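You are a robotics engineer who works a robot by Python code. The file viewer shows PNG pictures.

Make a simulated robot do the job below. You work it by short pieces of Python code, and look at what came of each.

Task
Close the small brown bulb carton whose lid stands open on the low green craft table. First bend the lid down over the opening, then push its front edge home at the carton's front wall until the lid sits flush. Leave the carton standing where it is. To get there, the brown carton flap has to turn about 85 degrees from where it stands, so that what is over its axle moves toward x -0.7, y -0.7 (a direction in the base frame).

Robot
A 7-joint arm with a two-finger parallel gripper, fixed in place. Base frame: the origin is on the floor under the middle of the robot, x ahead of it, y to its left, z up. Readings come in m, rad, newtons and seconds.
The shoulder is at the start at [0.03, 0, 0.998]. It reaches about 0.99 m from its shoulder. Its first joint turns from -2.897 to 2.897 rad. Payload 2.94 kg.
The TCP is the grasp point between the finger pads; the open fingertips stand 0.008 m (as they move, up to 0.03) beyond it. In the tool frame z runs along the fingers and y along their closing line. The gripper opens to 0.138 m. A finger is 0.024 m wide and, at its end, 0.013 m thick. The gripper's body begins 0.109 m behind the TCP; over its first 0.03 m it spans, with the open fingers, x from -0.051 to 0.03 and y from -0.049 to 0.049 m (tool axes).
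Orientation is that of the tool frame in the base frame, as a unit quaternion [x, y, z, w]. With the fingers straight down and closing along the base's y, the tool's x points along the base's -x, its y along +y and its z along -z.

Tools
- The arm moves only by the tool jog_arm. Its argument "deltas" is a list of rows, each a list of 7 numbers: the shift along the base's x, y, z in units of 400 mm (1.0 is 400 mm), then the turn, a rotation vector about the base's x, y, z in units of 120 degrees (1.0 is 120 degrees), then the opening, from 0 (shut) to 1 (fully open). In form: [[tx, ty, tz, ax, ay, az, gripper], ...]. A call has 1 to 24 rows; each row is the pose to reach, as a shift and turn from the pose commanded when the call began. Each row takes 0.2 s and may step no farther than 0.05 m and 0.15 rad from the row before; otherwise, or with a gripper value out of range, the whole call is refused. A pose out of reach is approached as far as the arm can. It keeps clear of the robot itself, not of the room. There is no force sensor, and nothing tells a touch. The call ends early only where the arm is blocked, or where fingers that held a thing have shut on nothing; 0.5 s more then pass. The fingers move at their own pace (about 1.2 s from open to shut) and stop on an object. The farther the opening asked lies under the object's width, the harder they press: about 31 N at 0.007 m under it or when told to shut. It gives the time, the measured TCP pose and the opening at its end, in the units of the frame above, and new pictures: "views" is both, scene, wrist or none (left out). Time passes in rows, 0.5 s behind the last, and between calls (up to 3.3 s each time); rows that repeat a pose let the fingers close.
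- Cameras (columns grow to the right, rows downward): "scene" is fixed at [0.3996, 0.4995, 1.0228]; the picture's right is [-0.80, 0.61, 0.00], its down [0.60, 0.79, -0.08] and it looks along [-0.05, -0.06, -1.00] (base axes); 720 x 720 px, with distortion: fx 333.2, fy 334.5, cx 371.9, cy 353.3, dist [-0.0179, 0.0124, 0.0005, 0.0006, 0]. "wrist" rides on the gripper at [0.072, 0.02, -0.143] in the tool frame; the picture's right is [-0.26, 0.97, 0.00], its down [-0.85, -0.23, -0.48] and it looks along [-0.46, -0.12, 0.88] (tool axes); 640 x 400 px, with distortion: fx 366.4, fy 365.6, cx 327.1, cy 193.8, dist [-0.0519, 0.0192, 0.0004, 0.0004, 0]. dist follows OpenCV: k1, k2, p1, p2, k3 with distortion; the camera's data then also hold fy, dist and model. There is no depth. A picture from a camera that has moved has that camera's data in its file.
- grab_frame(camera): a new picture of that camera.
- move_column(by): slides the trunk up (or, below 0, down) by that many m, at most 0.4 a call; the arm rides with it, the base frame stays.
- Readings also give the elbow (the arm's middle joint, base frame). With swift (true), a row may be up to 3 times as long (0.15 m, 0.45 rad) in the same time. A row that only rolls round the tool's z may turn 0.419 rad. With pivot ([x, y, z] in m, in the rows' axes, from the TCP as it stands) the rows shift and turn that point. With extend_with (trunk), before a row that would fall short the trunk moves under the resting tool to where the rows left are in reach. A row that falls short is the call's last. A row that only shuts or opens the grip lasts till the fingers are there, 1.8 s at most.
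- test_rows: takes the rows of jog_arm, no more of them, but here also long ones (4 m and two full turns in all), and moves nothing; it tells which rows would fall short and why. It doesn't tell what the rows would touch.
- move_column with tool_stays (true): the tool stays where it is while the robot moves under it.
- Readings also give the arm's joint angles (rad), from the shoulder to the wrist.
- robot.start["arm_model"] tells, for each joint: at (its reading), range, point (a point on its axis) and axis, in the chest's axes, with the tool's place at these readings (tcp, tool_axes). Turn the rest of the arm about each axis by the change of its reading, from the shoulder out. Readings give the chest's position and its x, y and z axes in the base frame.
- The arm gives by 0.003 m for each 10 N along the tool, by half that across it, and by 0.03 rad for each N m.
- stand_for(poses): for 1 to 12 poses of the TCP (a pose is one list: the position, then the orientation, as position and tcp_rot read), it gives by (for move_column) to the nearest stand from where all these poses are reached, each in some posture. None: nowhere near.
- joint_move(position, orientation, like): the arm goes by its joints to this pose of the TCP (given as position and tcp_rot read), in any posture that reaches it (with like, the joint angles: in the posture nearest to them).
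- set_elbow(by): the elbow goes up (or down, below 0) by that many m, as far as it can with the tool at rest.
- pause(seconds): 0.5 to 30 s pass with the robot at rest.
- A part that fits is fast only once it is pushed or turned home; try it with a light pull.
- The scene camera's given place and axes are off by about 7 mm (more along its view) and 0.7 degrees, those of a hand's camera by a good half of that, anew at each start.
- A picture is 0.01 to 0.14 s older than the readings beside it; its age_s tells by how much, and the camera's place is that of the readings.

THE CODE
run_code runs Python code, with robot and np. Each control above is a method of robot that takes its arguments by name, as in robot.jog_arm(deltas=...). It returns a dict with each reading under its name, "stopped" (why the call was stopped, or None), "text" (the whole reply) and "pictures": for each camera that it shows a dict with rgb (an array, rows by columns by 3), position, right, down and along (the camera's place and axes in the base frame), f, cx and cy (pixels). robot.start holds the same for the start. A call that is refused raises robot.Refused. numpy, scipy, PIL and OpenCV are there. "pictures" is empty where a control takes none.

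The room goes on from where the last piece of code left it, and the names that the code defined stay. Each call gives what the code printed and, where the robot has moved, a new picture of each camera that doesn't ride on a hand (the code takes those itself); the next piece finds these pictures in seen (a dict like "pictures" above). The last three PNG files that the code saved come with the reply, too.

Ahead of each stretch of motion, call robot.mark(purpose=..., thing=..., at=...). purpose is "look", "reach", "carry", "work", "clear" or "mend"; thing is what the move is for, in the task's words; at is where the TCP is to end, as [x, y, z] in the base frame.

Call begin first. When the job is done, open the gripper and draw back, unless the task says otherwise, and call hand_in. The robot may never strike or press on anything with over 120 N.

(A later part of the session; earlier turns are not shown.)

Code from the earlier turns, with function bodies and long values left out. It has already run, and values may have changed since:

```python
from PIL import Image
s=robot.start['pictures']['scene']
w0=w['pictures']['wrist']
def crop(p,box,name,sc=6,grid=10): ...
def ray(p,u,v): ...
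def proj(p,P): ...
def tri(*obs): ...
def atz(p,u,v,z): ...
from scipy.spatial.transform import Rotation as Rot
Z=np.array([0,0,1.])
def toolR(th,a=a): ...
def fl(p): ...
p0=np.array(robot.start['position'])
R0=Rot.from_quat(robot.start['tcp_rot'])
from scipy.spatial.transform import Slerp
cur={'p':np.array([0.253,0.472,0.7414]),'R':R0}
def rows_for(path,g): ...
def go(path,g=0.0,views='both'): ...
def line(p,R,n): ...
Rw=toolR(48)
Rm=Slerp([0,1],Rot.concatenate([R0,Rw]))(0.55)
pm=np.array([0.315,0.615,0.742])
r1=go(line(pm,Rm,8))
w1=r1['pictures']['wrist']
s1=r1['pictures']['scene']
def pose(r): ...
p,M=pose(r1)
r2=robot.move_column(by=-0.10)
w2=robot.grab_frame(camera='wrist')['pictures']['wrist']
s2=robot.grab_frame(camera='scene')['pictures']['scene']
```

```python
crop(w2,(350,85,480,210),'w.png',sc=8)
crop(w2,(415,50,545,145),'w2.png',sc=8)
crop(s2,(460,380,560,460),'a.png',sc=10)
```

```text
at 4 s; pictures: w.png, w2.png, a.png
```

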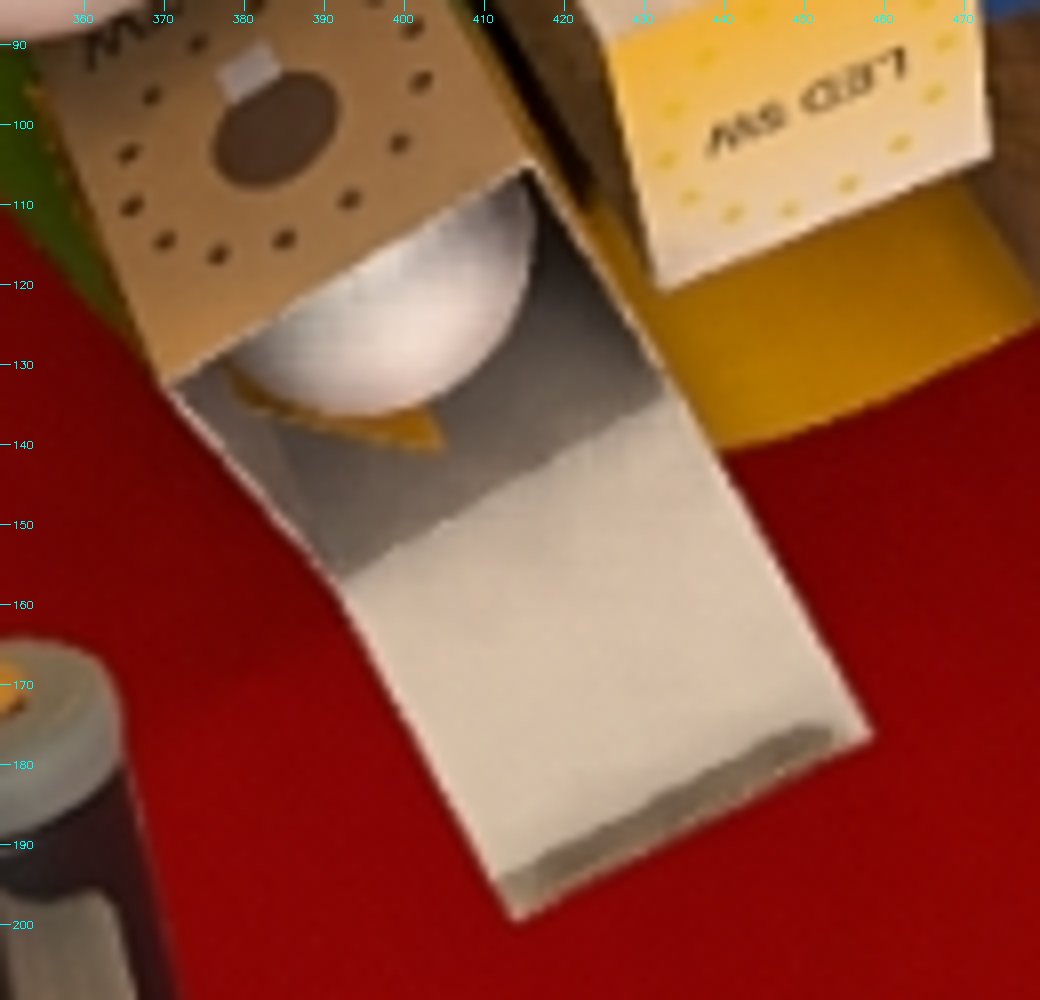

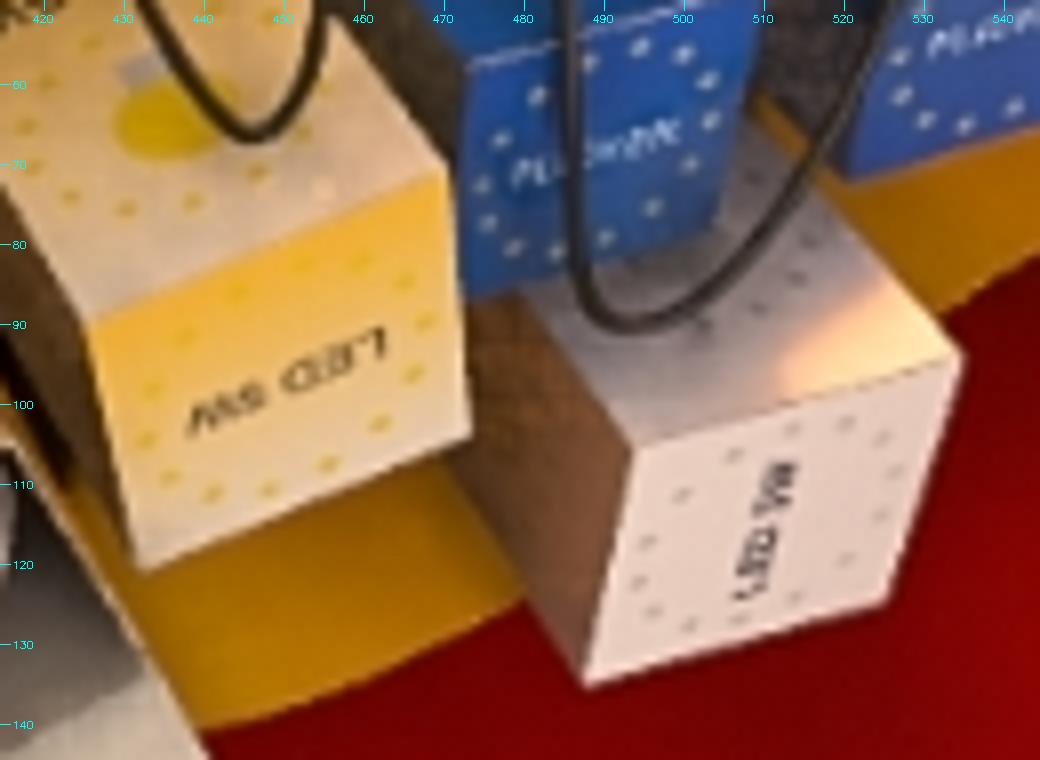

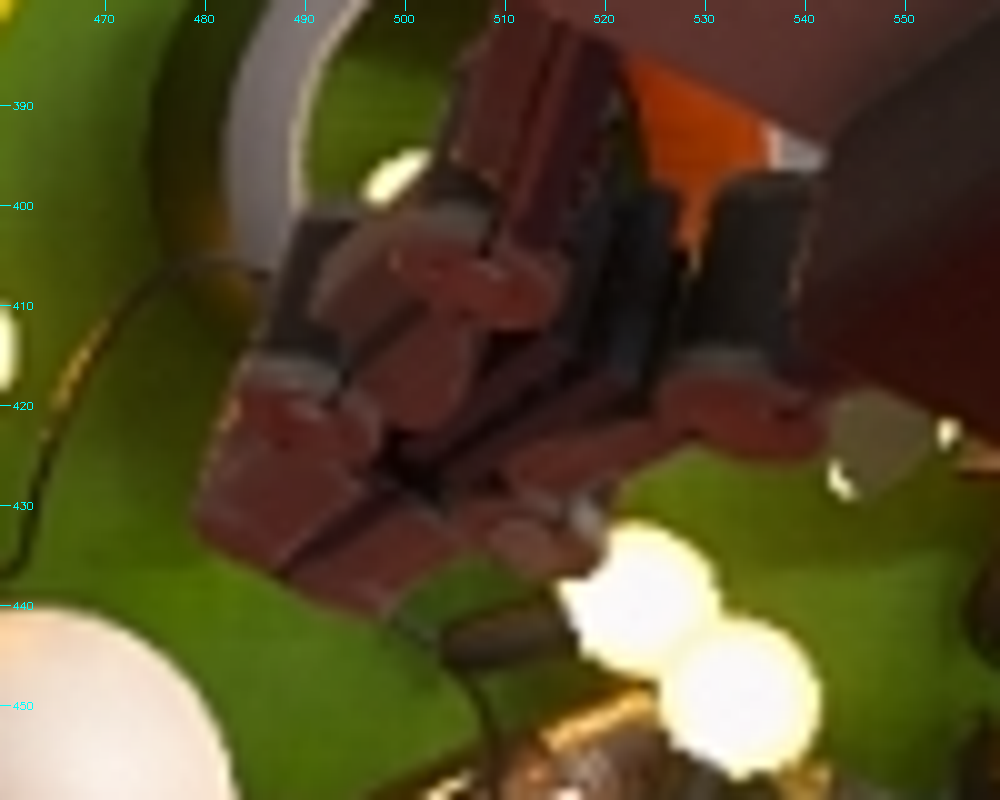

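```python
from scipy.optimize import least_squares
def px(box,sc,X,Y): return (box[0]+X/sc-0.5, box[1]+Y/sc-0.5)
b1=(325,0);b2=(350,85);b2b=(415,50);bs=(440,470);b0=(480,50);bs2=(410,430)
obs={ # name: {view:(u,v)}
'FL':{'s':px(bs,10,204,228),'w1':px(b1,7,138,486),'w2':px(b2,8,160,387)},
'FR':{'s':px(bs,10,511,265),'w0':px(b0,6,630,461),'w1':px(b1,7,402,303),'w2':px(b2,8,532,158)},
'BR':{'s':px(bs,10,481,577),'w0':px(b0,6,786,580),'w1':px(b1,7,528,508),'w2':px(b2,8,680,390)},
'BL':{'s':px(bs,10,168,537),'w1':px(b1,7,281,666),'w2':px(b2,8,335,588)},
'TL':{'s':px(bs,10,219,844),'w1':px(b1,7,414,914),'w2':px(b2,8,515,924)},
'TR':{'s':px(bs,10,563,890),'w1':px(b1,7,677,759),'w2':px(b2,8,876,737)},
'Y1':{'s':px(bs,10,580,235),'w0':px(b0,6,651,385),'w1':px(b1,7,456,211),'w2':px(b2b,8,86,325)},
'Y2':{'s':px(bs,10,833,325),'w0':px(b0,6,855,225),'w1':px(b1,7,714,94),'w2':px(b2b,8,446,166)},
'Y3':{'s':px(bs,10,755,587),'w0':px(b0,6,955,375),'w1':px(b1,7,757,320),'w2':px(b2b,8,473,436)},
'Y4':{'s':px(bs,10,501,494),'w0':px(b0,6,755,527),'w1':px(b1,7,513,428),'w2':px(b2b,8,141,573)},
'W1':{'s':px(bs2,6,708,622),'w1':px(b1,7,868,316),'w2':px(b2b,8,634,447)},
'W2':{'s':px(bs2,6,846,708),'w1':px(b1,7,1110,249),'w2':px(b2b,8,965,352)},
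'W3':{'s':px(bs2,6,775,850),'w1':px(b1,7,1083,460),'w2':px(b2b,8,886,604)},
'W4':{'s':px(bs2,6,635,765),'w1':px(b1,7,851,526),'w2':px(b2b,8,583,690)},
'ball':{'s':px(bs2,6,328,179),'w0':px(b0,6,228,384),'w2':px((0,0),2,702,108)},
}
def blob(p,u,v,r=7):
    im=p['rgb'].astype(float); u,v=int(round(u)),int(round(v))
    y0=max(v-r,0);x0=max(u-r,0)
    m=(im[y0:v+r+1,x0:u+r+1,1]>225)
    ys,xs=np.nonzero(m); return (x0+xs.mean(),y0+ys.mean())
obs['L1']={'s':blob(s,248,362),'w0':blob(w0,272,217),'w1':blob(w1,44,36,10),'w2':blob(w2,29,62,10)}
obs['L2']={'s':blob(s,288,382),'w0':blob(w0,308,189),'w1':blob(w1,100,13,10),'w2':blob(w2,90,37,10)}
obs['L3']={'s':blob(s,314,397),'w0':blob(w0,335,170),'w2':blob(w2,133,21,10)}
obs['L4']={'s':blob(s,347,320),'w0':blob(w0,262,101)}
obs['L5']={'s':blob(s,454,414,10),'w0':blob(w0,456,97,13)}
obs['L6']={'s':blob(s,297,306),'w0':blob(w0,227,150)}
views={'s':s,'w0':w0,'w1':w1,'w2':w2}
def adj(p,d):
    B=np.array([p['right'],p['down'],p['along']]).T
    B2=B@Rot.from_rotvec(d[3:]).as_matrix()
    q=dict(p); q['position']=p['position']+B@d[:3]; q['right'],q['down'],q['along']=B2.T; return q
# finger features: (view, pose, kind, sx, sy, uv)
bf=(260,130);bs1=(495,395);bsb=(460,380)
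fob=[('w1',r1,'tip',1,0,px(bf,8,437,153)),('s',r1,'tip',-1,0,px(bs1,10,300,620)),('s',r2,'tip',-1,0,px(bsb,10,280,578)),
('w1',r1,'k1',1,1,px(bf,8,667,338)),('w1',r1,'k1',1,-1,px(bf,8,168,460)),
('s',r1,'k1',-1,-1,px(bs1,10,405,428)),('s',r1,'k1',-1,1,px(bs1,10,706,594)),
('w1',r1,'k2',1,1,px(bf,8,740,792)),('w1',r1,'k2',1,-1,px((0,0),2,526,496)),
('s',r1,'k2',-1,-1,px(bs1,10,706,253)),
('w1',r1,'seam',1,0,px(bf,8,430,425)),('s',r1,'seam',-1,0,px(bs1,10,540,497)),('s',r2,'seam',-1,0,px(bsb,10,415,478))]
def fit(verbose=True):
    names=list(obs); wv=[v for v in views if v!='s']
    X0=np.concatenate([tri(*[(views[v],*uv) for v,uv in obs[n].items()])[0] for n in names])
    f0=np.array([0.011,0.018, 0.014,0.015,-0.01, 0.014,0.017,-0.045, 0.011,-0.01])
    def unpack(x):
        ds,dw=x[:6],x[6:12]; dn=x[12:12+6*len(wv)].reshape(-1,6); k=12+6*len(wv)
        V={'s':adj(s,ds)}; V.update({v:adj(views[v],dw+dn[i]) for i,v in enumerate(wv)})
        return ds,dw,dn,V,x[k:k+10],dict(zip(names,x[k+10:].reshape(-1,3)))
    def res(x):
        ds,dw,dn,V,f,P=unpack(x)
        r=[ds/np.array([.006,.006,.009,.01,.01,.01]),dw/np.array([.003,.003,.004,.006,.006,.006]),(dn/np.array([.0005]*3+[.002]*3)).ravel(),[(f[0]-0.011)/0.001,(f[8]-0.0115)/0.001]]
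        for n in names:
            for v,uv in obs[n].items(): r.append((proj(V[v],P[n])[0]-uv)/0.4)
        for v,rr,kind,sx,sy,uv in fob:
            q={'tip':[f[0],0,f[1]],'k1':f[2:5],'k2':f[5:8],'seam':[f[8],0,f[9]]}[kind]*np.array([sx,sy,1])
            p,M=pose(rr); cam=V['s'] if v=='s' else adj(views[v],dw)
            r.append((proj(cam,p+M@q)[0]-uv)/1.0)
        return np.concatenate(r)
    sol=least_squares(res,np.concatenate([np.zeros(12+6*len(wv)),f0,X0]),x_scale=0.001,loss='soft_l1',f_scale=2)
    ds,dw,dn,V,f,P=unpack(sol.x)
    sd=np.sqrt(np.diag(np.linalg.inv(sol.jac.T@sol.jac))); k=12+6*len(wv)
    if verbose:
        print('rms',np.sqrt(np.mean(sol.fun**2)),'max',abs(sol.fun).max()); print(ds,dw,dn,sep='\n'); print('finger',f,sd[k:k+10])
        for i,n in enumerate(names[:15]): print(n,P[n],sd[k+10+3*i:k+13+3*i])
        print(sol.fun[-2*len(fob):])
    return ds,dw,V,f,P
ds,dw,V,fg,P=fit()
for u,v in (('FL','FR'),('BL','BR'),('FL','BL'),('FR','BR'),('BL','TL'),('BR','TR'),('TL','TR')):
    d=P[v]-P[u]; print(u,v,np.linalg.norm(d).round(4),np.degrees(np.arctan2(d[1],d[0])).round(1),np.degrees(np.arcsin(d[2]/np.linalg.norm(d))).round(1))
```

```text
rms 0.5112854597532759 max 3.0425153132267724
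[-0.0026 -0.0026  0.0024  0.0109 -0.0075  0.0085]
[ 0.0024 -0.0034  0.002   0.0045  0.0033 -0.0042]
[[-0.0002 -0.     -0.     -0.0002  0.0004 -0.0014]
 [-0.     -0.0002 -0.      0.0008 -0.0002 -0.001 ]
 [ 0.0001  0.0002  0.0001 -0.0005 -0.0006  0.0018]]
finger [ 0.0116  0.0278  0.013   0.0128 -0.0097  0.0129  0.0139 -0.0495  0.0109
 -0.0078] [0.0007 0.0034 0.0008 0.0003 0.0031 0.0008 0.0003 0.0028 0.0007 0.0031]
FL [0.3981 0.7015 0.5037] [0.0017 0.0017 0.0036]
FR [0.3651 0.7343 0.5039] [0.0016 0.0019 0.0036]
BR [0.397  0.7658 0.5044] [0.0018 0.0021 0.0036]
BL [0.43   0.7334 0.5041] [0.0019 0.0019 0.0036]
TL [0.4477 0.7504 0.544 ] [0.002  0.0019 0.0033]
TR [0.4144 0.7836 0.5443] [0.0019 0.0021 0.0033]
Y1 [0.3534 0.7401 0.4992] [0.0015 0.0019 0.0036]
Y2 [0.3321 0.7729 0.4997] [0.0015 0.0022 0.0036]
Y3 [0.3654 0.7946 0.4996] [0.0017 0.0023 0.0036]
Y4 [0.3868 0.7614 0.4992] [0.0017 0.0021 0.0036]
W1 [0.3563 0.8037 0.5127] [0.0016 0.0023 0.0035]
W2 [0.3427 0.8396 0.5117] [0.0016 0.0027 0.0035]
W3 [0.3773 0.8535 0.5128] [0.0018 0.0028 0.0035]
W4 [0.3915 0.8178 0.5133] [0.0018 0.0025 0.0035]
ball [0.3577 0.6894 0.4418] [0.0016 0.0018 0.0041]
[ 1.1248 -0.2927  0.7381 -0.4844 -0.9515 -0.1929 -0.0244  0.3331  0.1495
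 -0.0763 -0.4457  0.5632  0.3704  0.0372 -0.3028 -0.0913 -0.0766  0.3147
 -0.4123  0.1138 -0.2031 -0.4454  0.5419 -0.0848 -0.1644 -0.4081]
FL FR 0.0465 135.2 0.2
BL BR 0.0462 135.6 0.4
FL BL 0.0451 44.9 0.5
FR BR 0.0448 44.6 0.7
BL TL 0.0468 43.8 58.4
BR TR 0.0471 45.5 58.0
TL TR 0.047 135.1 0.5
at 4 s; pictures: none, as the robot has not moved
```

```python
def frame(P):
    H=(P['BL']+P['BR'])/2; H[2]=np.mean([P[k][2] for k in ('FL','FR','BL','BR')])
    hh=(P['FR']-P['FL'])+(P['BR']-P['BL'])+(P['TR']-P['TL']); hh[2]=0; hh/=np.linalg.norm(hh)
    return H,np.array([hh[1],-hh[0],0]),hh
H,a,h=frame(P); L=0.046; Wd=0.0233; tipz=fg[1]
def sdbox(q,c,hs,r):
    d=np.abs(q-c)-(np.array(hs)-r); return np.linalg.norm(np.maximum(d,0),axis=-1)+np.minimum(d.max(-1),0)-r
def sdcyl(q,y,z,r,hx):
    d=np.stack([np.hypot(np.abs(q[...,1])-y,q[...,2]-z)-r,np.abs(q[...,0])-hx],-1); return np.linalg.norm(np.maximum(d,0),axis=-1)+np.minimum(d.max(-1),0)
def sdf(q):
    q=q-np.array([0,0,tipz-0.028])
    return np.min([sdbox(q,[0,0,0.009],[0.012,0.013,0.019],0.003),sdcyl(q,0.0128,-0.0097,0.0085,0.013),sdbox(q,[0,0,-0.03],[0.012,0.02,0.02],0.003),sdcyl(q,0.0139,-0.0495,0.0098,0.013)],0)
rr_,hh_=np.meshgrid(np.linspace(0,L,47),np.linspace(-Wd,Wd,48)); rr_=rr_.ravel(); hh_=hh_.ravel()
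def lidpts(phi):
    f=np.radians(phi); e=-np.cos(f)*a+np.sin(f)*Z; o=np.sin(f)*a+np.cos(f)*Z
    return H+rr_[:,None]*e+hh_[:,None]*h+0.001*o,e,-o
def simulate(path,phi=122.):
    for p,R in path:
        M=R.as_matrix()
        while True:
            X,e,m=lidpts(phi); q=(X-p)@M; d=sdf(q); i=d.argmin()
            if d[i]>=0 or phi<-8: break
            phi-=0.5
        n=np.array([sdf(q[i]+1e-5*v)-sdf(q[i]-1e-5*v) for v in np.eye(3)]); n=M@n/np.linalg.norm(n)
        print(p,'phi',phi,'gap %.1f r %.0f h %.0f'%(d[i]*1e3,rr_[i]*1e3,hh_[i]*1e3),'on finger',(q[i]*1e3).round(0),'n(m,e,h)',np.array([n@m,n@e,n@h]).round(2))
def toolR2(th,azd,roll=0):
    return toolR(th,np.array([np.cos(np.radians(azd)),np.sin(np.radians(azd)),0]))*Rot.from_rotvec([0,0,np.radians(roll)])
Rw=toolR2(60,92,-8); Mw=Rw.as_matrix(); print(Mw)
Cc=np.array([0.009,0.010,tipz-0.003])  # centre of the rounded leading corner
def tcp_for(s_,h_,z_): return H+(s_*a+h_*h+z_*Z)*1e-3-Mw@Cc
way=[(52,-16,24),(46,-13,25),(40,-12,27),(32,-12,30),(24,-12,31.5),(16,-12,33),(8,-12,34),(0,-11.5,35),(-8,-11,35),(-15,-10,34),(-22,-8,31),(-28,-6,26),(-33,-4,20),(-36,-2,14),(-38,-1,9),(-39,0,4)]
path=[(tcp_for(*w_),Rw) for w_ in way]
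simulate(path)
for p,_ in (path[0],path[-1]):
    Wp=p-0.272*Mw[:,2]; print('wrist',Wp,[round(float(np.linalg.norm(Wp-[0.03,0,z])),3) for z in (0.899,0.85,0.82,0.79)],'cam',p+Mw@[0.072,0.02,-0.143])
```

```text
[[ 0.1564 -0.9872 -0.0302]
 [-0.49   -0.1041  0.8655]
 [-0.8576 -0.1205 -0.5   ]]
[0.4707 0.7592 0.5494] phi 122.0 gap 4.9 r 46 h -23 on finger [ 6. 24. -3.] n(m,e,h) [ 0.1  -0.49  0.86]
[0.4643 0.7571 0.5504] phi 122.0 gap 1.9 r 46 h -23 on finger [ 7. 18. -1.] n(m,e,h) [-0.39 -0.34  0.86]
[0.4594 0.7535 0.5524] phi 121.5 gap 0.1 r 46 h -23 on finger [ 8. 13.  3.] n(m,e,h) [ 0.59 -0.5   0.63]
[0.4538 0.7478 0.5554] phi 110.0 gap 0.1 r 46 h -23 on finger [ 7. 13.  2.] n(m,e,h) [ 0.68 -0.38  0.63]
[0.4481 0.7422 0.5569] phi 99.5 gap 0.1 r 46 h -23 on finger [ 6. 13.  2.] n(m,e,h) [ 0.74 -0.25  0.63]
[0.4425 0.7365 0.5584] phi 89.5 gap 0.2 r 46 h -23 on finger [ 7. 13.  2.] n(m,e,h) [ 0.77 -0.11  0.63]
[0.4369 0.7308 0.5594] phi 80.0 gap 0.0 r 45 h -23 on finger [ 9. 13.  4.] n(m,e,h) [0.78 0.01 0.63]
[0.4309 0.7255 0.5604] phi 70.0 gap 0.3 r 46 h -23 on finger [11. 13.  4.] n(m,e,h) [ 0.92 -0.21  0.34]
[0.4249 0.7201 0.5604] phi 62.5 gap 0.2 r 46 h -22 on finger [12. 12.  7.] n(m,e,h) [ 0.9  -0.43 -0.07]
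[0.4193 0.7159 0.5594] phi 55.5 gap 0.2 r 46 h -18 on finger [11. 12. 11.] n(m,e,h) [ 0.98 -0.21  0.07]
[0.4129 0.7123 0.5564] phi 47.0 gap 0.0 r 46 h -15 on finger [12. 12. 13.] n(m,e,h) [ 0.99 -0.16 -0.05]
[0.4073 0.7094 0.5514] phi 36.5 gap 0.3 r 38 h -6 on finger [12. 12. 25.] n(m,e,h) [ 0.99 -0.03 -0.11]
[0.4023 0.7073 0.5454] phi 25.0 gap 0.2 r 38 h -4 on finger [12. 11. 25.] n(m,e,h) [ 0.98 -0.11 -0.14]
[0.3988 0.7066 0.5394] phi 15.0 gap 0.3 r 38 h -2 on finger [12. 10. 26.] n(m,e,h) [ 0.98 -0.12 -0.15]
[0.3967 0.7058 0.5344] phi 7.5 gap 0.0 r 39 h -1 on finger [12. 10. 26.] n(m,e,h) [ 0.99  0.05 -0.16]
[0.3953 0.7058 0.5294] phi 0.0 gap 0.0 r 39 h -0 on finger [12. 10. 26.] n(m,e,h) [ 0.99  0.   -0.16]
wrist [0.4789 0.5238 0.6854] [0.722, 0.709, 0.703, 0.698] cam [0.4665 0.5981 0.5567]
wrist [0.4035 0.4704 0.6654] [0.644, 0.628, 0.62, 0.613] cam [0.3911 0.5447 0.5367]
at 4 s; pictures: none, as the robot has not moved
```

```python
Rw=toolR2(62,89,-8); Mw=Rw.as_matrix()
pstart=tcp_for(48,-20,24); ppre=pstart-0.05*Mw[:,2]
print(pstart,ppre)
drop=0.075
pth=line(ppre+drop*Z,Rw,12)
t=robot.test_rows(deltas=rows_for(pth,0.0))['text']; print(t)
if 'every row' in t:
    robot.mark(purpose='reach',thing='lid of the brown bulb carton',at=fl(ppre))
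    r3=go(pth); w3=r3['pictures']['wrist']; s3=r3['pictures']['scene']
    if r3['stopped'] is None:
        r4=robot.move_column(by=-drop); print(r4['text']); cur['p']=cur['p']-drop*Z
        w4=robot.grab_frame(camera='wrist')['pictures']['wrist']; s4=robot.grab_frame(camera='scene')['pictures']['scene']
        Image.fromarray(w4['rgb']).resize((1280,800),Image.BICUBIC).save('w.png')
        Image.fromarray(w3['rgb']).save('w2.png')
```

```text
[0.4698 0.7524 0.5488] [0.4691 0.7082 0.5723]
every row is in reach
t: 6.8
position: [0.4689, 0.7069, 0.6453]
tcp_rot: [0.642, -0.568, -0.334, -0.391]
gripper_width: 0.0003
joint angles: [-0.78, 1.253, 0.084, 1.04, -1.496, -0.595, 0.853]
elbow: [0.2772, 0.2504, 0.9784]
joints allow a turn about the tool's z of: [2.094, -3.84]
trunk travel left (down, up): [-0.119, 0.335]
chest position: [0.0004, 0.0003, 0.8985]
chest axes: [[1.0, 0.0, -0.0002], [0.0, 1.0, -0.0001], [0.0002, 0.0001, 1.0]]
t: 8.3
position: [0.4681, 0.7067, 0.5726]
tcp_rot: [0.641, -0.569, -0.335, -0.392]
gripper_width: 0.0003
joint angles: [-0.78, 1.248, 0.086, 1.047, -1.491, -0.593, 0.85]
elbow: [0.2788, 0.2511, 0.9056]
trunk travel left (down, up): [-0.044, 0.41]
chest position: [0.0, -0.0002, 0.8223]
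chest axes: [[1.0, 0.0, 0.0], [0.0, 1.0, 0.0], [0.0, 0.0, 1.0]]
at 8 s; pictures: scene, w.png, w2.png
```

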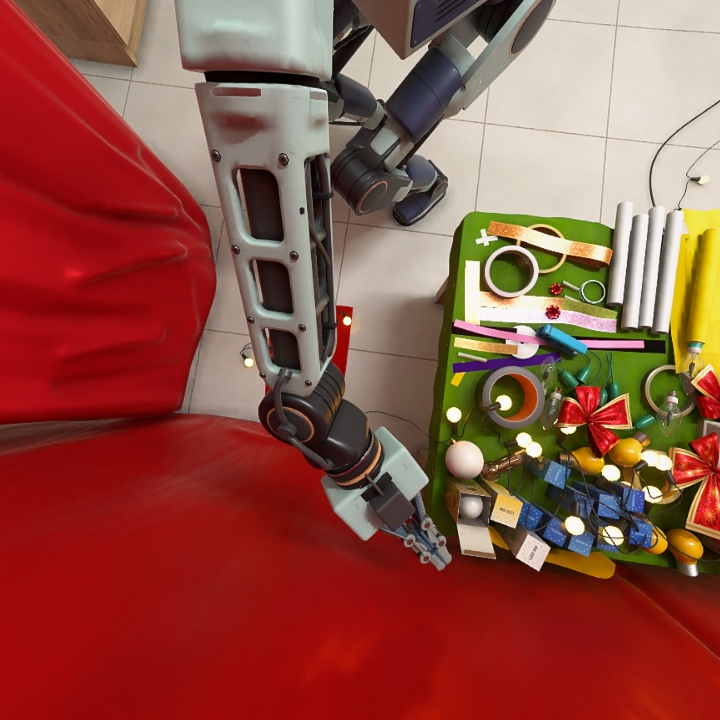

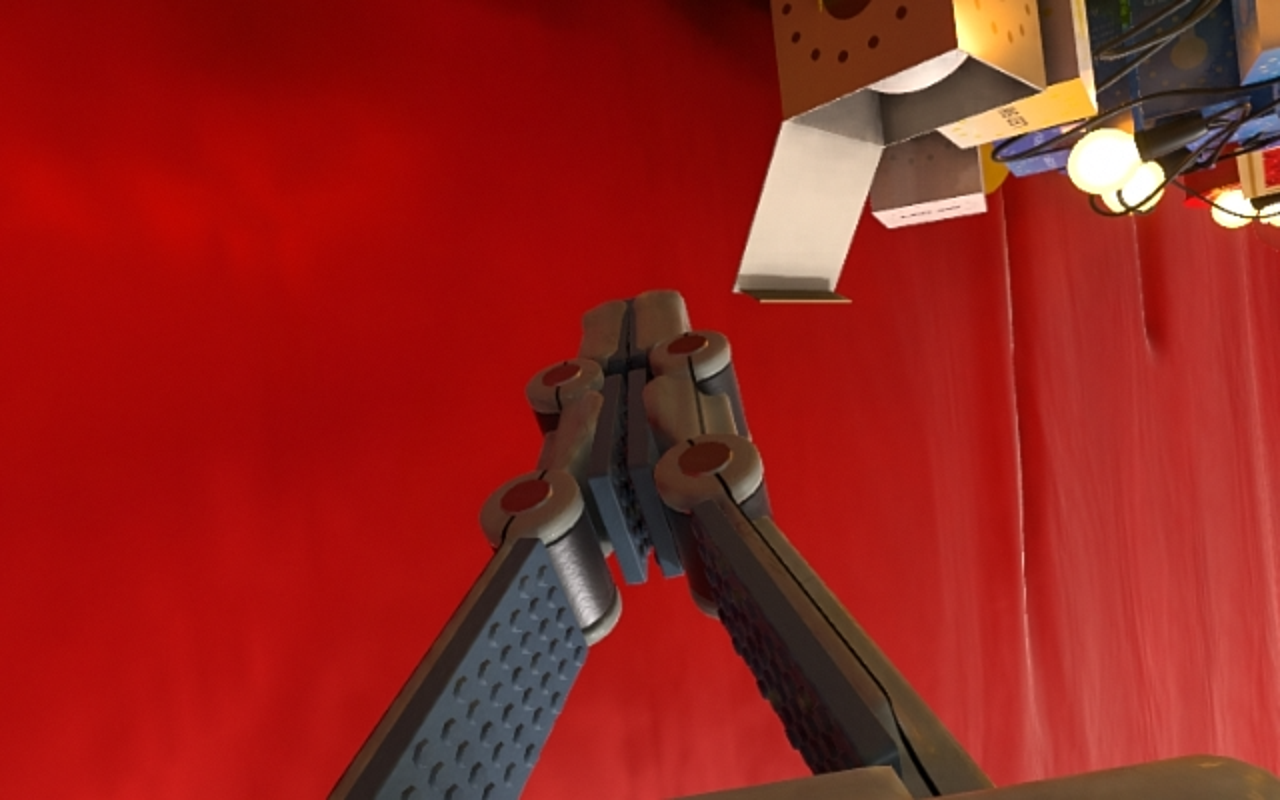

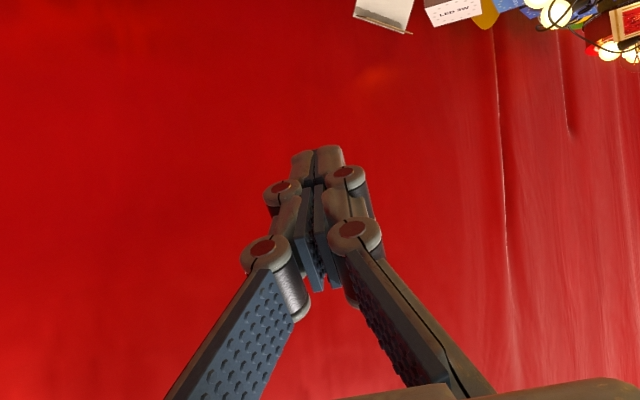

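```python
crop(w4,(355,0,565,165),'w.png',sc=6)
crop(s4,(395,505,505,585),'a.png',sc=10)
crop(w3,(340,0,500,50),'w2.png',sc=7)
c4=adj(w4,dw)
for k in list(P)[:14]: print(k,proj(c4,P[k])[0].round(1),((proj(c4,P[k])[0]+.5-[355,0])*6).round())
```

```text
FL [472.8  13.2] [710.  82.]
FR [519.2  37.1] [988. 225.]
BR [439.8  67.2] [512. 406.]
BL [387.7  53. ] [199. 321.]
TL [360.5 140.8] [ 36. 848.]
TR [412.5 142.5] [348. 858.]
Y1 [536.4  30. ] [1092.  183.]
Y2 [545.9  50.5] [1148.  306.]
Y3 [477.4  68.9] [737. 416.]
Y4 [458.4  53.4] [623. 323.]
W1 [488.6  90.7] [805. 547.]
W2 [489.5  99.9] [810. 603.]
W3 [440.6 110.4] [517. 665.]
W4 [432.4 102.5] [467. 618.]
at 8 s; pictures: w.png, a.png, w2.png
```

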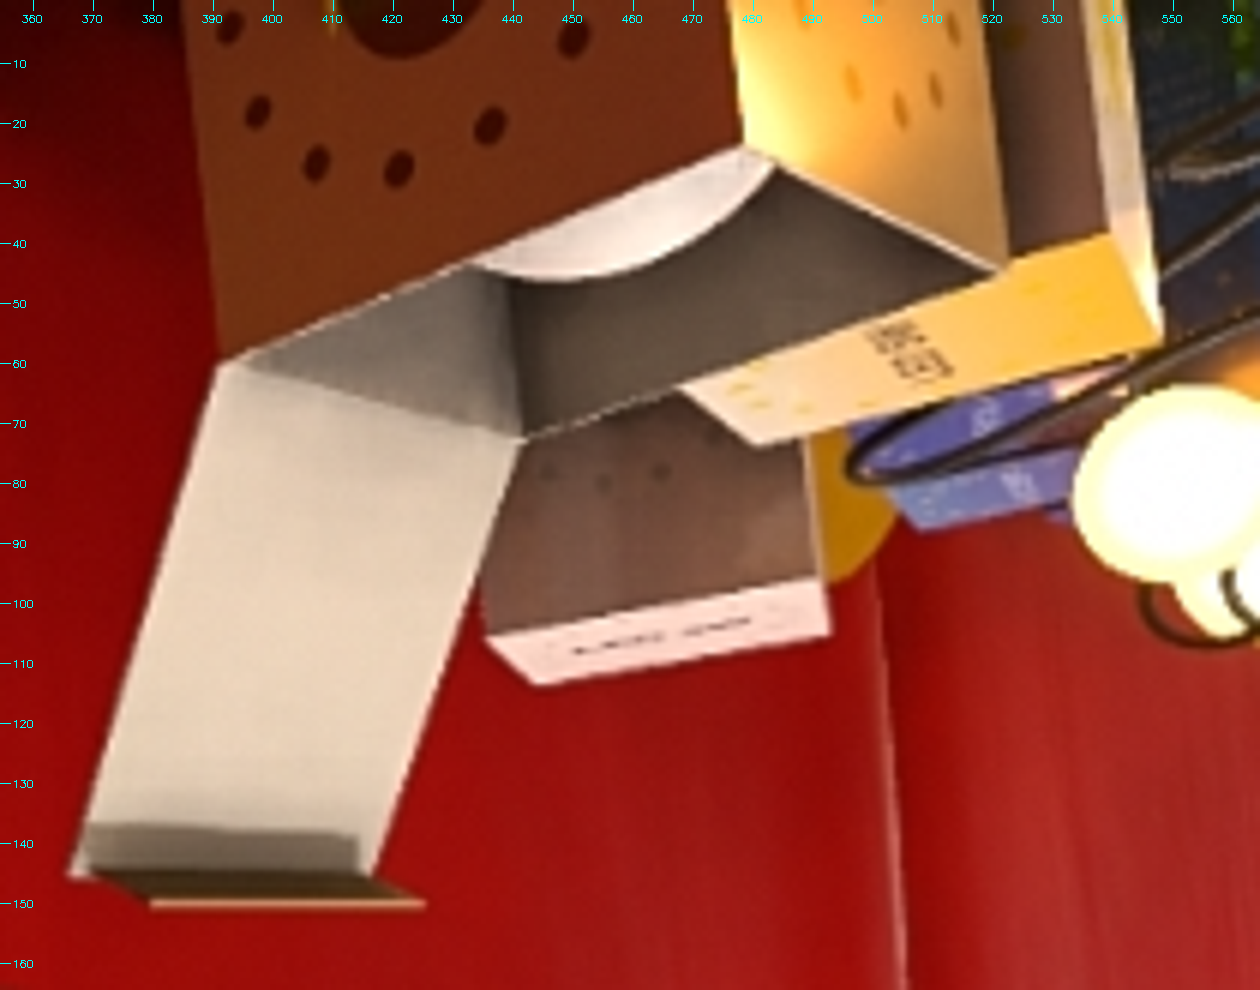

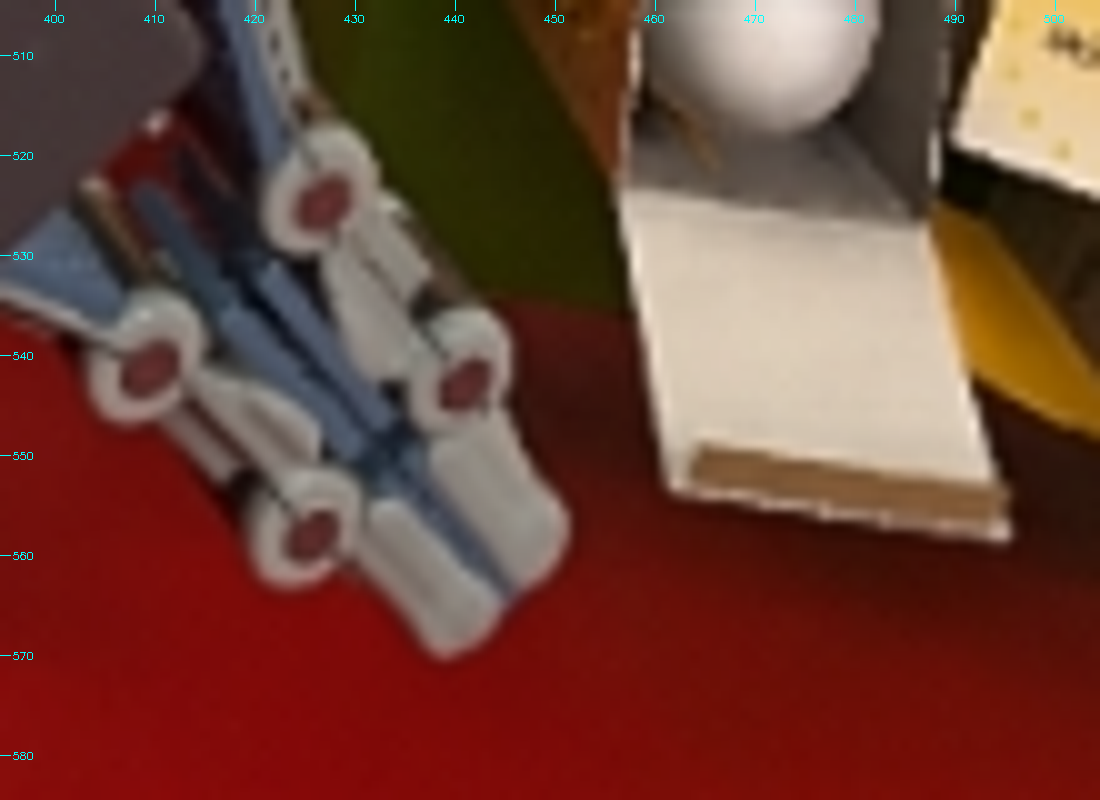

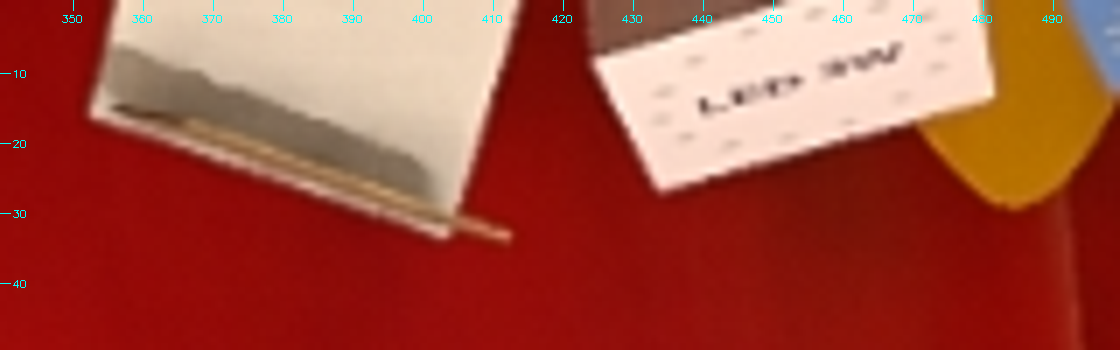

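```python
b4=(355,0);b3=(340,0);bs4=(395,505)
views['w4']=w4; views['w3']=w3
for k,xy in {'FL':(745,143),'FR':(1012,272),'BR':(522,442),'BL':(217,365),'TL':(66,878),'Y1':(1110,232),'Y2':(1165,340),'Y3':(757,447),'W1':(818,577),'W2':(832,635),'W3':(537,686),'W4':(484,638)}.items(): obs[k]['w4']=px(b4,6,*xy)
for k,xy in {'TL':(87,118),'TR':(449,241),'W2':(997,97),'W3':(660,194),'W4':(590,61)}.items(): obs[k]['w3']=px(b3,7,*xy)
obs['KL']={'s':px(bs4,10,693,441),'w4':px(b4,6,150,904),'w3':px(b3,7,186,121)}
obs['KR']={'s':px(bs4,10,1010,486),'w4':px(b4,6,427,904),'w3':px(b3,7,513,238)}
fob+=[('s',r4,'tip',-1,0,px(bs4,10,514,600)),('s',r4,'k1',-1,1,px(bs4,10,465,383)),('s',r4,'k1',-1,-1,px(bs4,10,312,540)),('s',r4,'k2',-1,1,px(bs4,10,323,203)),('s',r4,'k2',-1,-1,px(bs4,10,150,367)),('s',r4,'seam',-1,0,px(bs4,10,388,450))]
ds,dw,V,fg,P=fit()
H,a,h=frame(P); tipz=fg[1]
print(H,a)
for k in ('FL','FR','BL','BR','TL','TR','KL','KR','Y1','Y4'): print(k,(np.array([a,h,Z])@(P[k]-H)*1e3).round(1))
print('tracking',np.array(r4['position'])-cur['p'],(Rot.from_quat(r4['tcp_rot'])*cur['R'].inv()).as_rotvec())
```

```text
rms 0.5537170209730115 max 3.3468344682938778
[-0.0023 -0.0024  0.0005  0.0138 -0.0068  0.0049]
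[ 0.0024 -0.0024 -0.0009  0.0038  0.0029 -0.0071]
[[-0.0004 -0.0001  0.0002 -0.0003  0.     -0.0019]
 [ 0.0001 -0.0002  0.0001  0.0005  0.0003 -0.0006]
 [ 0.0003  0.0006  0.0001 -0.0013 -0.0005  0.0021]
 [ 0.0004 -0.0001 -0.0003 -0.0001  0.0001  0.0002]
 [-0.0005 -0.0001 -0.0001  0.0011 -0.0004 -0.0008]]
finger [ 0.0118  0.025   0.0133  0.0128 -0.0124  0.0131  0.014  -0.0522  0.011
 -0.0106] [0.0007 0.0017 0.0008 0.0003 0.0014 0.0008 0.0002 0.0013 0.0007 0.0014]
FL [0.3955 0.6997 0.5085] [0.0005 0.0009 0.0009]
FR [0.3629 0.7323 0.5083] [0.0005 0.0008 0.001 ]
BR [0.3954 0.7645 0.5082] [0.0005 0.001  0.001 ]
BL [0.4283 0.7321 0.5082] [0.0004 0.001  0.001 ]
TL [0.445  0.7486 0.5479] [0.0004 0.001  0.0008]
TR [0.4121 0.7817 0.5481] [0.0005 0.001  0.0009]
Y1 [0.3514 0.7382 0.5038] [0.0005 0.0008 0.001 ]
Y2 [0.3301 0.7708 0.5038] [0.0006 0.0008 0.0011]
Y3 [0.3631 0.7924 0.5039] [0.0005 0.0009 0.0011]
Y4 [0.3846 0.7595 0.5035] [0.0007 0.001  0.0013]
W1 [0.3544 0.8017 0.5167] [0.0005 0.0009 0.001 ]
W2 [0.3402 0.8364 0.5168] [0.0006 0.001  0.0011]
W3 [0.3747 0.8508 0.517 ] [0.0006 0.0011 0.0011]
W4 [0.3893 0.8159 0.5168] [0.0005 0.001  0.001 ]
ball [0.3558 0.6877 0.4467] [0.0008 0.001  0.0017]
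[ 1.2829 -0.0905  0.6236 -0.3691 -1.1762  0.1041  0.0628  0.3414  0.1383
 -0.234  -0.6534  0.5616  0.3256  0.2386 -0.4467 -0.0333 -0.1178  0.0742
 -0.4477 -0.1435 -0.1323 -0.3069  0.4711 -0.0806 -0.3652 -0.1642 -0.0542
 -0.1535 -0.225  -0.1067  0.0015 -0.6823 -0.2278 -0.3669 -0.1981  0.1527
 -0.3354  0.145 ]
[0.4118 0.7483 0.5083] [0.706  0.7082 0.    ]
FL [-45.9 -22.7   0.2]
FR [-45.9  23.4   0. ]
BL [  0.2 -23.1  -0.1]
BR [-0.2 23.1 -0.1]
TL [ 23.7 -23.2  39.7]
TR [23.9 23.5 39.8]
KL [ 15.  -21.7  43.3]
KR [15.4 21.  43.3]
Y1 [-49.8  35.7  -4.5]
Y4 [-11.3  27.2  -4.8]
tracking [-0.001  -0.0015  0.0003] [ 0.0011  0.0017 -0.0023]
at 8 s; pictures: none, as the robot has not moved
```

```python
Cc=np.array([0.009,0.010,tipz-0.003])
pstart=tcp_for(48,-20,24)
appr=[(cur['p']+(tcp_for(51,-22,25)-cur['p'])*t,Rw) for t in (0.2,0.48,0.75,0.92)]
way1=[(48,-19,24),(44,-16,24),(40,-15,25),(36,-15,27),(32,-15,28.5),(28,-15.3,30),(24,-15.5,31),(20,-15.7,31.7)]
path1=appr+[(tcp_for(*w_),Rw) for w_ in way1]
way2=[(15,-16,32.2),(9,-16,32.5),(3,-16,32.5),(-3,-15.5,32.5),(-9,-14.5,32.5),(-15,-13,32),(-20,-11,30.5),(-25,-9,28),(-29,-7,25),(-32.5,-5.5,21.5),(-35,-4,18),(-36.5,-3,15)]
path2=[(tcp_for(*w_),Rw) for w_ in way2]
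simulate(path1+path2,121.)
print(robot.test_rows(deltas=rows_for(path1+path2,0.0))['text'])
```

```text
[0.4696 0.7174 0.5683] phi 121.0 gap 18.5 r 46 h -23 on finger [ 0. 25. 38.] n(m,e,h) [-0.18 -0.39  0.9 ]
[0.4704 0.7303 0.5629] phi 121.0 gap 12.6 r 46 h -23 on finger [ 2. 26. 24.] n(m,e,h) [ 0.48 -0.49  0.73]
[0.4711 0.7427 0.5576] phi 121.0 gap 13.2 r 46 h -23 on finger [ 3. 26. 10.] n(m,e,h) [ 0.57 -0.48  0.67]
[0.4716 0.7505 0.5543] phi 121.0 gap 11.6 r 46 h -23 on finger [ 3. 27.  2.] n(m,e,h) [-0.18 -0.39  0.9 ]
[0.4676 0.7542 0.5517] phi 121.0 gap 5.5 r 46 h -23 on finger [ 3. 23. -3.] n(m,e,h) [-0.18 -0.39  0.9 ]
[0.4626 0.7534 0.5517] phi 121.0 gap 3.4 r 46 h -23 on finger [ 4. 18. -2.] n(m,e,h) [-0.49 -0.26  0.83]
[0.4591 0.7513 0.5527] phi 121.0 gap 1.1 r 46 h -23 on finger [ 4. 14.  1.] n(m,e,h) [ 0.57 -0.48  0.67]
[0.4563 0.7485 0.5547] phi 117.0 gap 0.2 r 46 h -23 on finger [ 4. 13.  1.] n(m,e,h) [ 0.6  -0.44  0.67]
[0.4535 0.7456 0.5562] phi 111.5 gap 0.2 r 46 h -23 on finger [ 4. 13.  1.] n(m,e,h) [ 0.64 -0.38  0.67]
[0.4508 0.7426 0.5577] phi 106.5 gap 0.2 r 46 h -23 on finger [ 4. 13.  2.] n(m,e,h) [ 0.67 -0.33  0.67]
[0.4482 0.7396 0.5587] phi 101.5 gap 0.2 r 46 h -23 on finger [ 3. 13.  2.] n(m,e,h) [ 0.69 -0.27  0.67]
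[0.4455 0.7367 0.5594] phi 97.0 gap 0.1 r 46 h -23 on finger [ 3. 13.  2.] n(m,e,h) [ 0.71 -0.21  0.67]
[0.4422 0.7329 0.5599] phi 91.0 gap 0.1 r 46 h -23 on finger [ 3. 13.  3.] n(m,e,h) [ 0.73 -0.14  0.67]
[0.4379 0.7286 0.5602] phi 83.5 gap 0.2 r 46 h -23 on finger [ 4. 13.  3.] n(m,e,h) [ 0.74 -0.04  0.67]
[0.4337 0.7244 0.5602] phi 75.5 gap 0.2 r 40 h -23 on finger [ 9. 13.  7.] n(m,e,h) [ 0.78 -0.01  0.63]
[0.4291 0.7205 0.5602] phi 67.0 gap 0.2 r 42 h -23 on finger [10. 13.  6.] n(m,e,h) [0.81 0.05 0.59]
[0.4242 0.717  0.5602] phi 59.0 gap 0.3 r 45 h -23 on finger [10. 13.  5.] n(m,e,h) [0.88 0.04 0.48]
[0.4189 0.7138 0.5597] phi 52.5 gap 0.2 r 46 h -23 on finger [12. 11.  5.] n(m,e,h) [ 0.94 -0.33 -0.07]
[0.4139 0.7116 0.5582] phi 47.0 gap 0.2 r 46 h -19 on finger [12. 12.  8.] n(m,e,h) [ 0.98 -0.18  0.01]
[0.409  0.7095 0.5557] phi 41.0 gap 0.0 r 46 h -16 on finger [12. 11. 10.] n(m,e,h) [ 0.99 -0.14 -0.08]
[0.4047 0.7081 0.5527] phi 34.5 gap 0.2 r 38 h -7 on finger [12. 11. 22.] n(m,e,h) [ 0.99 -0.05 -0.11]
[0.4012 0.7067 0.5492] phi 27.5 gap 0.1 r 39 h -5 on finger [12. 12. 22.] n(m,e,h) [1.   0.08 0.02]
[0.3984 0.706  0.5457] phi 21.0 gap 0.3 r 39 h -4 on finger [12. 11. 22.] n(m,e,h) [ 0.99 -0.04 -0.14]
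[0.3966 0.7056 0.5427] phi 16.5 gap 0.1 r 39 h -3 on finger [12. 10. 23.] n(m,e,h) [ 0.98 -0.08 -0.15]
every row is in reach
at 8 s; pictures: scene
```

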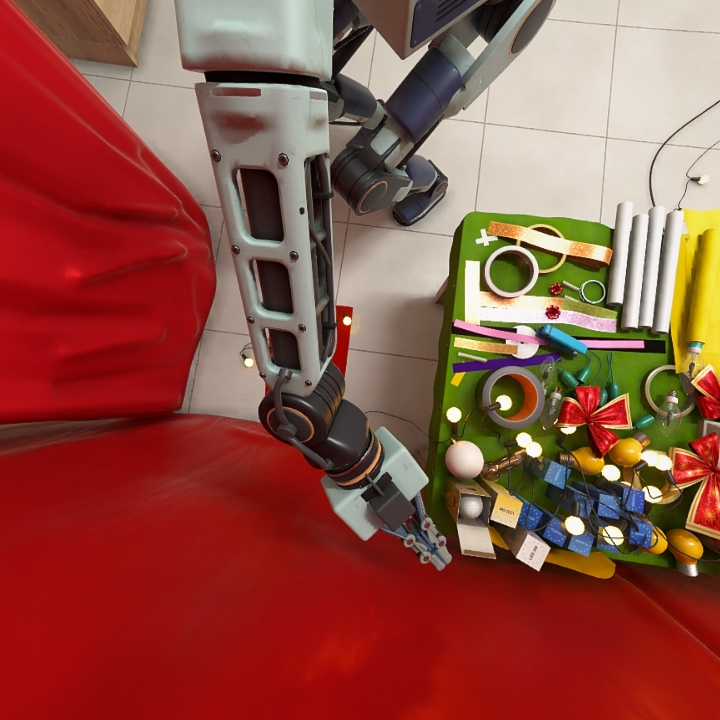

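```python
way1=[(48,-20,24),(44,-17.5,24),(40,-16.5,25),(36,-16.2,27),(32,-16.2,28.5),(28,-16.4,30),(24,-16.6,31),(20,-16.8,31.7)]
pw=[(tcp_for(*w_),Rw) for w_ in way1]
robot.mark(purpose='reach',thing='lid of the brown bulb carton',at=fl(pw[1][0]))
r5=go(appr+pw[:2]); w5=r5['pictures']['wrist']; s5=r5['pictures']['scene']
err=np.array(r5['position'])-cur['p']; print('err',err)
if r5['stopped'] is None and np.linalg.norm(err)<0.004:
    robot.mark(purpose='work',thing='lid of the brown bulb carton',at=fl(pw[-1][0]))
    r6=go(pw[2:]); w6=r6['pictures']['wrist']; s6=r6['pictures']['scene']
    print('err',np.array(r6['position'])-cur['p'])
    Image.fromarray(w6['rgb']).resize((1280,800),Image.BICUBIC).save('w.png')
    crop(s6,(410,460,540,590),'a.png',sc=8)
Image.fromarray(w5['rgb']).save('w2.png')
```

```text
t: 10.0
position: [0.4615, 0.751, 0.5516]
tcp_rot: [0.641, -0.568, -0.334, -0.392]
gripper_width: 0.0003
joint angles: [-0.86, 1.391, 0.038, 0.799, -1.573, -0.569, 1.031]
elbow: [0.2617, 0.2744, 0.8544]
joints allow a turn about the tool's z of: [1.92, -4.014]
trunk travel left (down, up): [-0.044, 0.41]
chest position: [0.0, -0.0002, 0.8223]
chest axes: [[1.0, 0.0, 0.0001], [0.0, 1.0, 0.0001], [-0.0001, -0.0001, 1.0]]
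err [-0.0022 -0.0014 -0.0001]
t: 11.5
position: [0.445, 0.7353, 0.5588]
tcp_rot: [0.641, -0.569, -0.334, -0.392]
gripper_width: 0.0003
joint angles: [-0.831, 1.293, 0.098, 0.993, -1.468, -0.546, 0.85]
elbow: [0.2676, 0.2652, 0.8912]
joints allow a turn about the tool's z of: [2.094, -4.014]
trunk travel left (down, up): [-0.044, 0.41]
chest position: [0.0, -0.0002, 0.8223]
chest axes: [[1.0, 0.0, 0.0], [0.0, 1.0, 0.0001], [0.0, -0.0001, 1.0]]
err [-0.0013 -0.0006 -0.0006]
at 12 s; pictures: scene, w.png, a.png, w2.png
```

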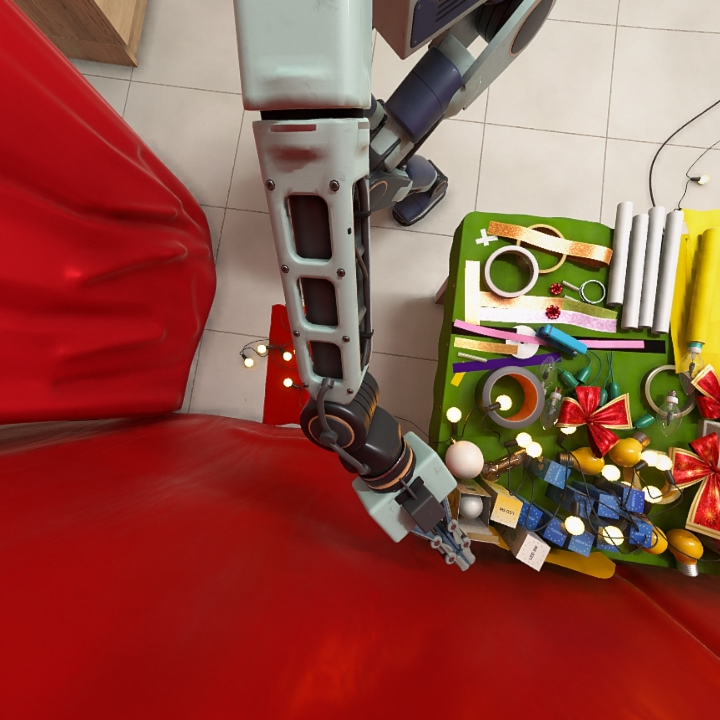

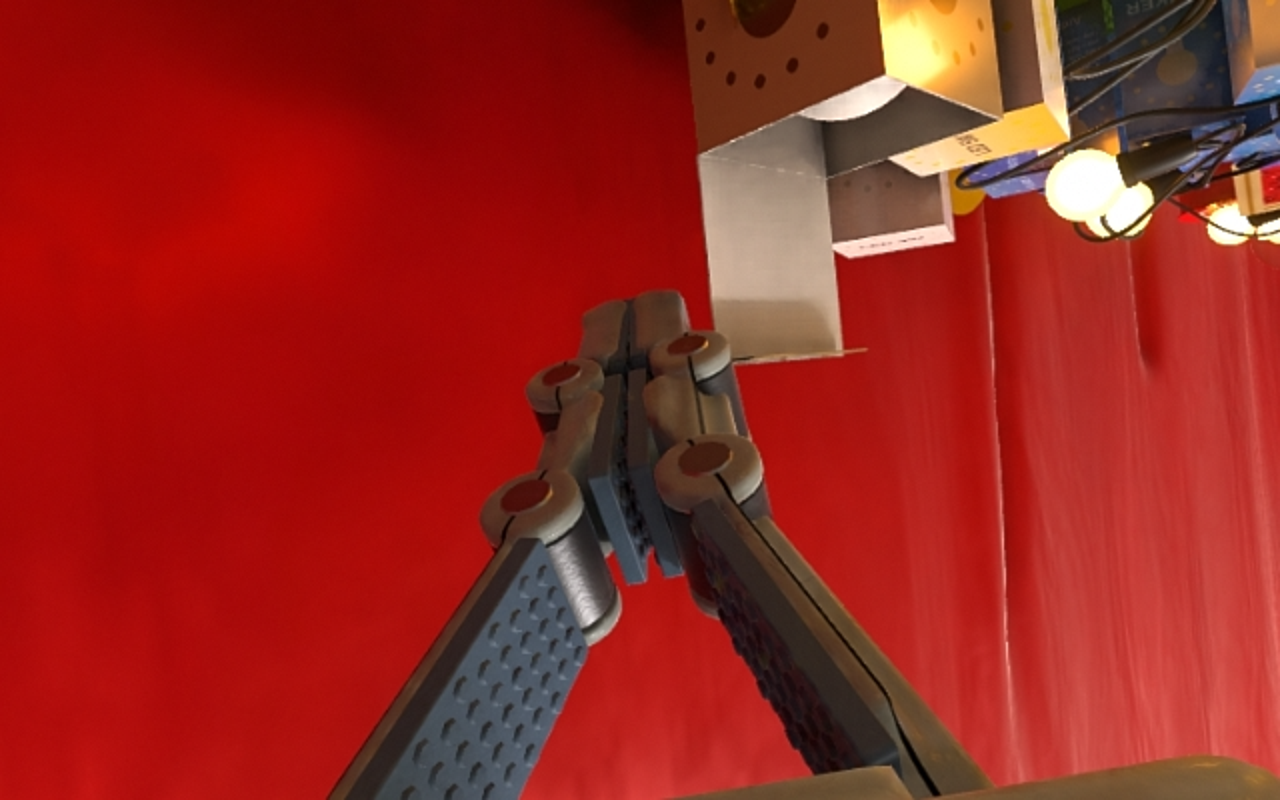

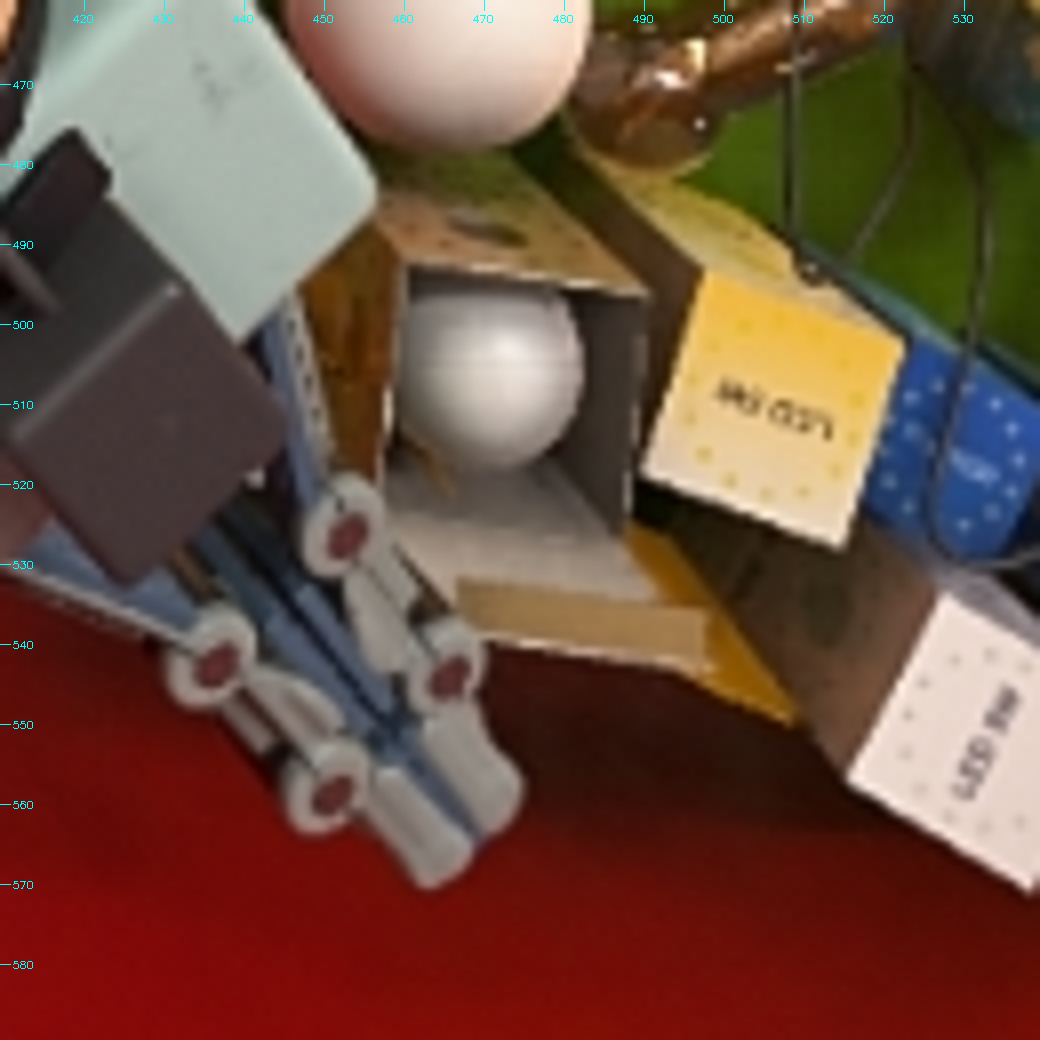

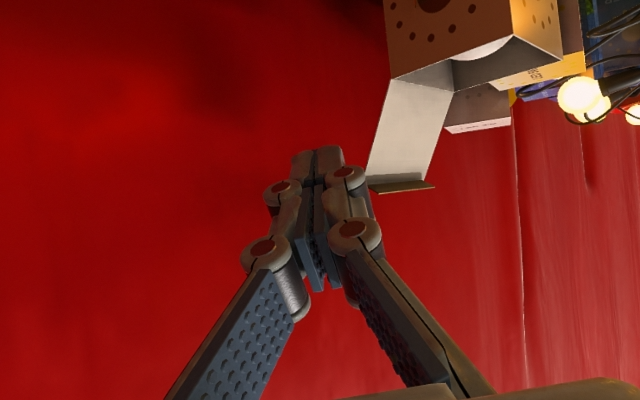

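```python
def lid_at(phi):
    Rr=Rot.from_rotvec(-h*np.radians(121-phi))
    return {k:H+Rr.apply(P[k]-H) for k in ('TL','TR','KL','KR')}
def est(cam,k,uv):
    ph=np.arange(-5,130,0.25); e=[np.linalg.norm(proj(cam,lid_at(f)[k])[0]-uv) for f in ph]; i=np.argmin(e); return ph[i],round(e[i],2)
c6=adj(w6,dw)
for k in ('FL','FR','BL','BR'): print(k,(proj(c6,P[k])[0]+.5)*2)
print(est(c6,'KR',px((0,0),2,867,350)),est(c6,'TR',px((0,0),2,843,356)),est(V['s'],'KR',px((410,460),8,707,610)),est(V['s'],'KL',px((410,460),8,459,577)))
p,M=pose(r6)
for f in (97,92,88): print(f,(lid_at(f)['TL']-p)@M)
simulate([(p,Rot.from_matrix(M))],121.)
```

```text
FL [893.5864  69.5882]
FR [1009.3094  115.0581]
BL [704.4391 149.7148]
BR [832.1349 173.6307]
(np.float64(93.75), np.float64(2.01)) (np.float64(93.25), np.float64(1.82)) (np.float64(91.5), np.float64(0.13)) (np.float64(92.0), np.float64(0.75))
97 [0.0022 0.0133 0.0024]
92 [ 0.0029  0.0162 -0.0003]
88 [ 0.0037  0.0186 -0.0024]
[0.445  0.7353 0.5588] phi 96.0 gap 0.0 r 46 h -23 on finger [ 2. 13.  3.] n(m,e,h) [ 0.72 -0.2   0.67]
at 12 s; pictures: none, as the robot has not moved
```

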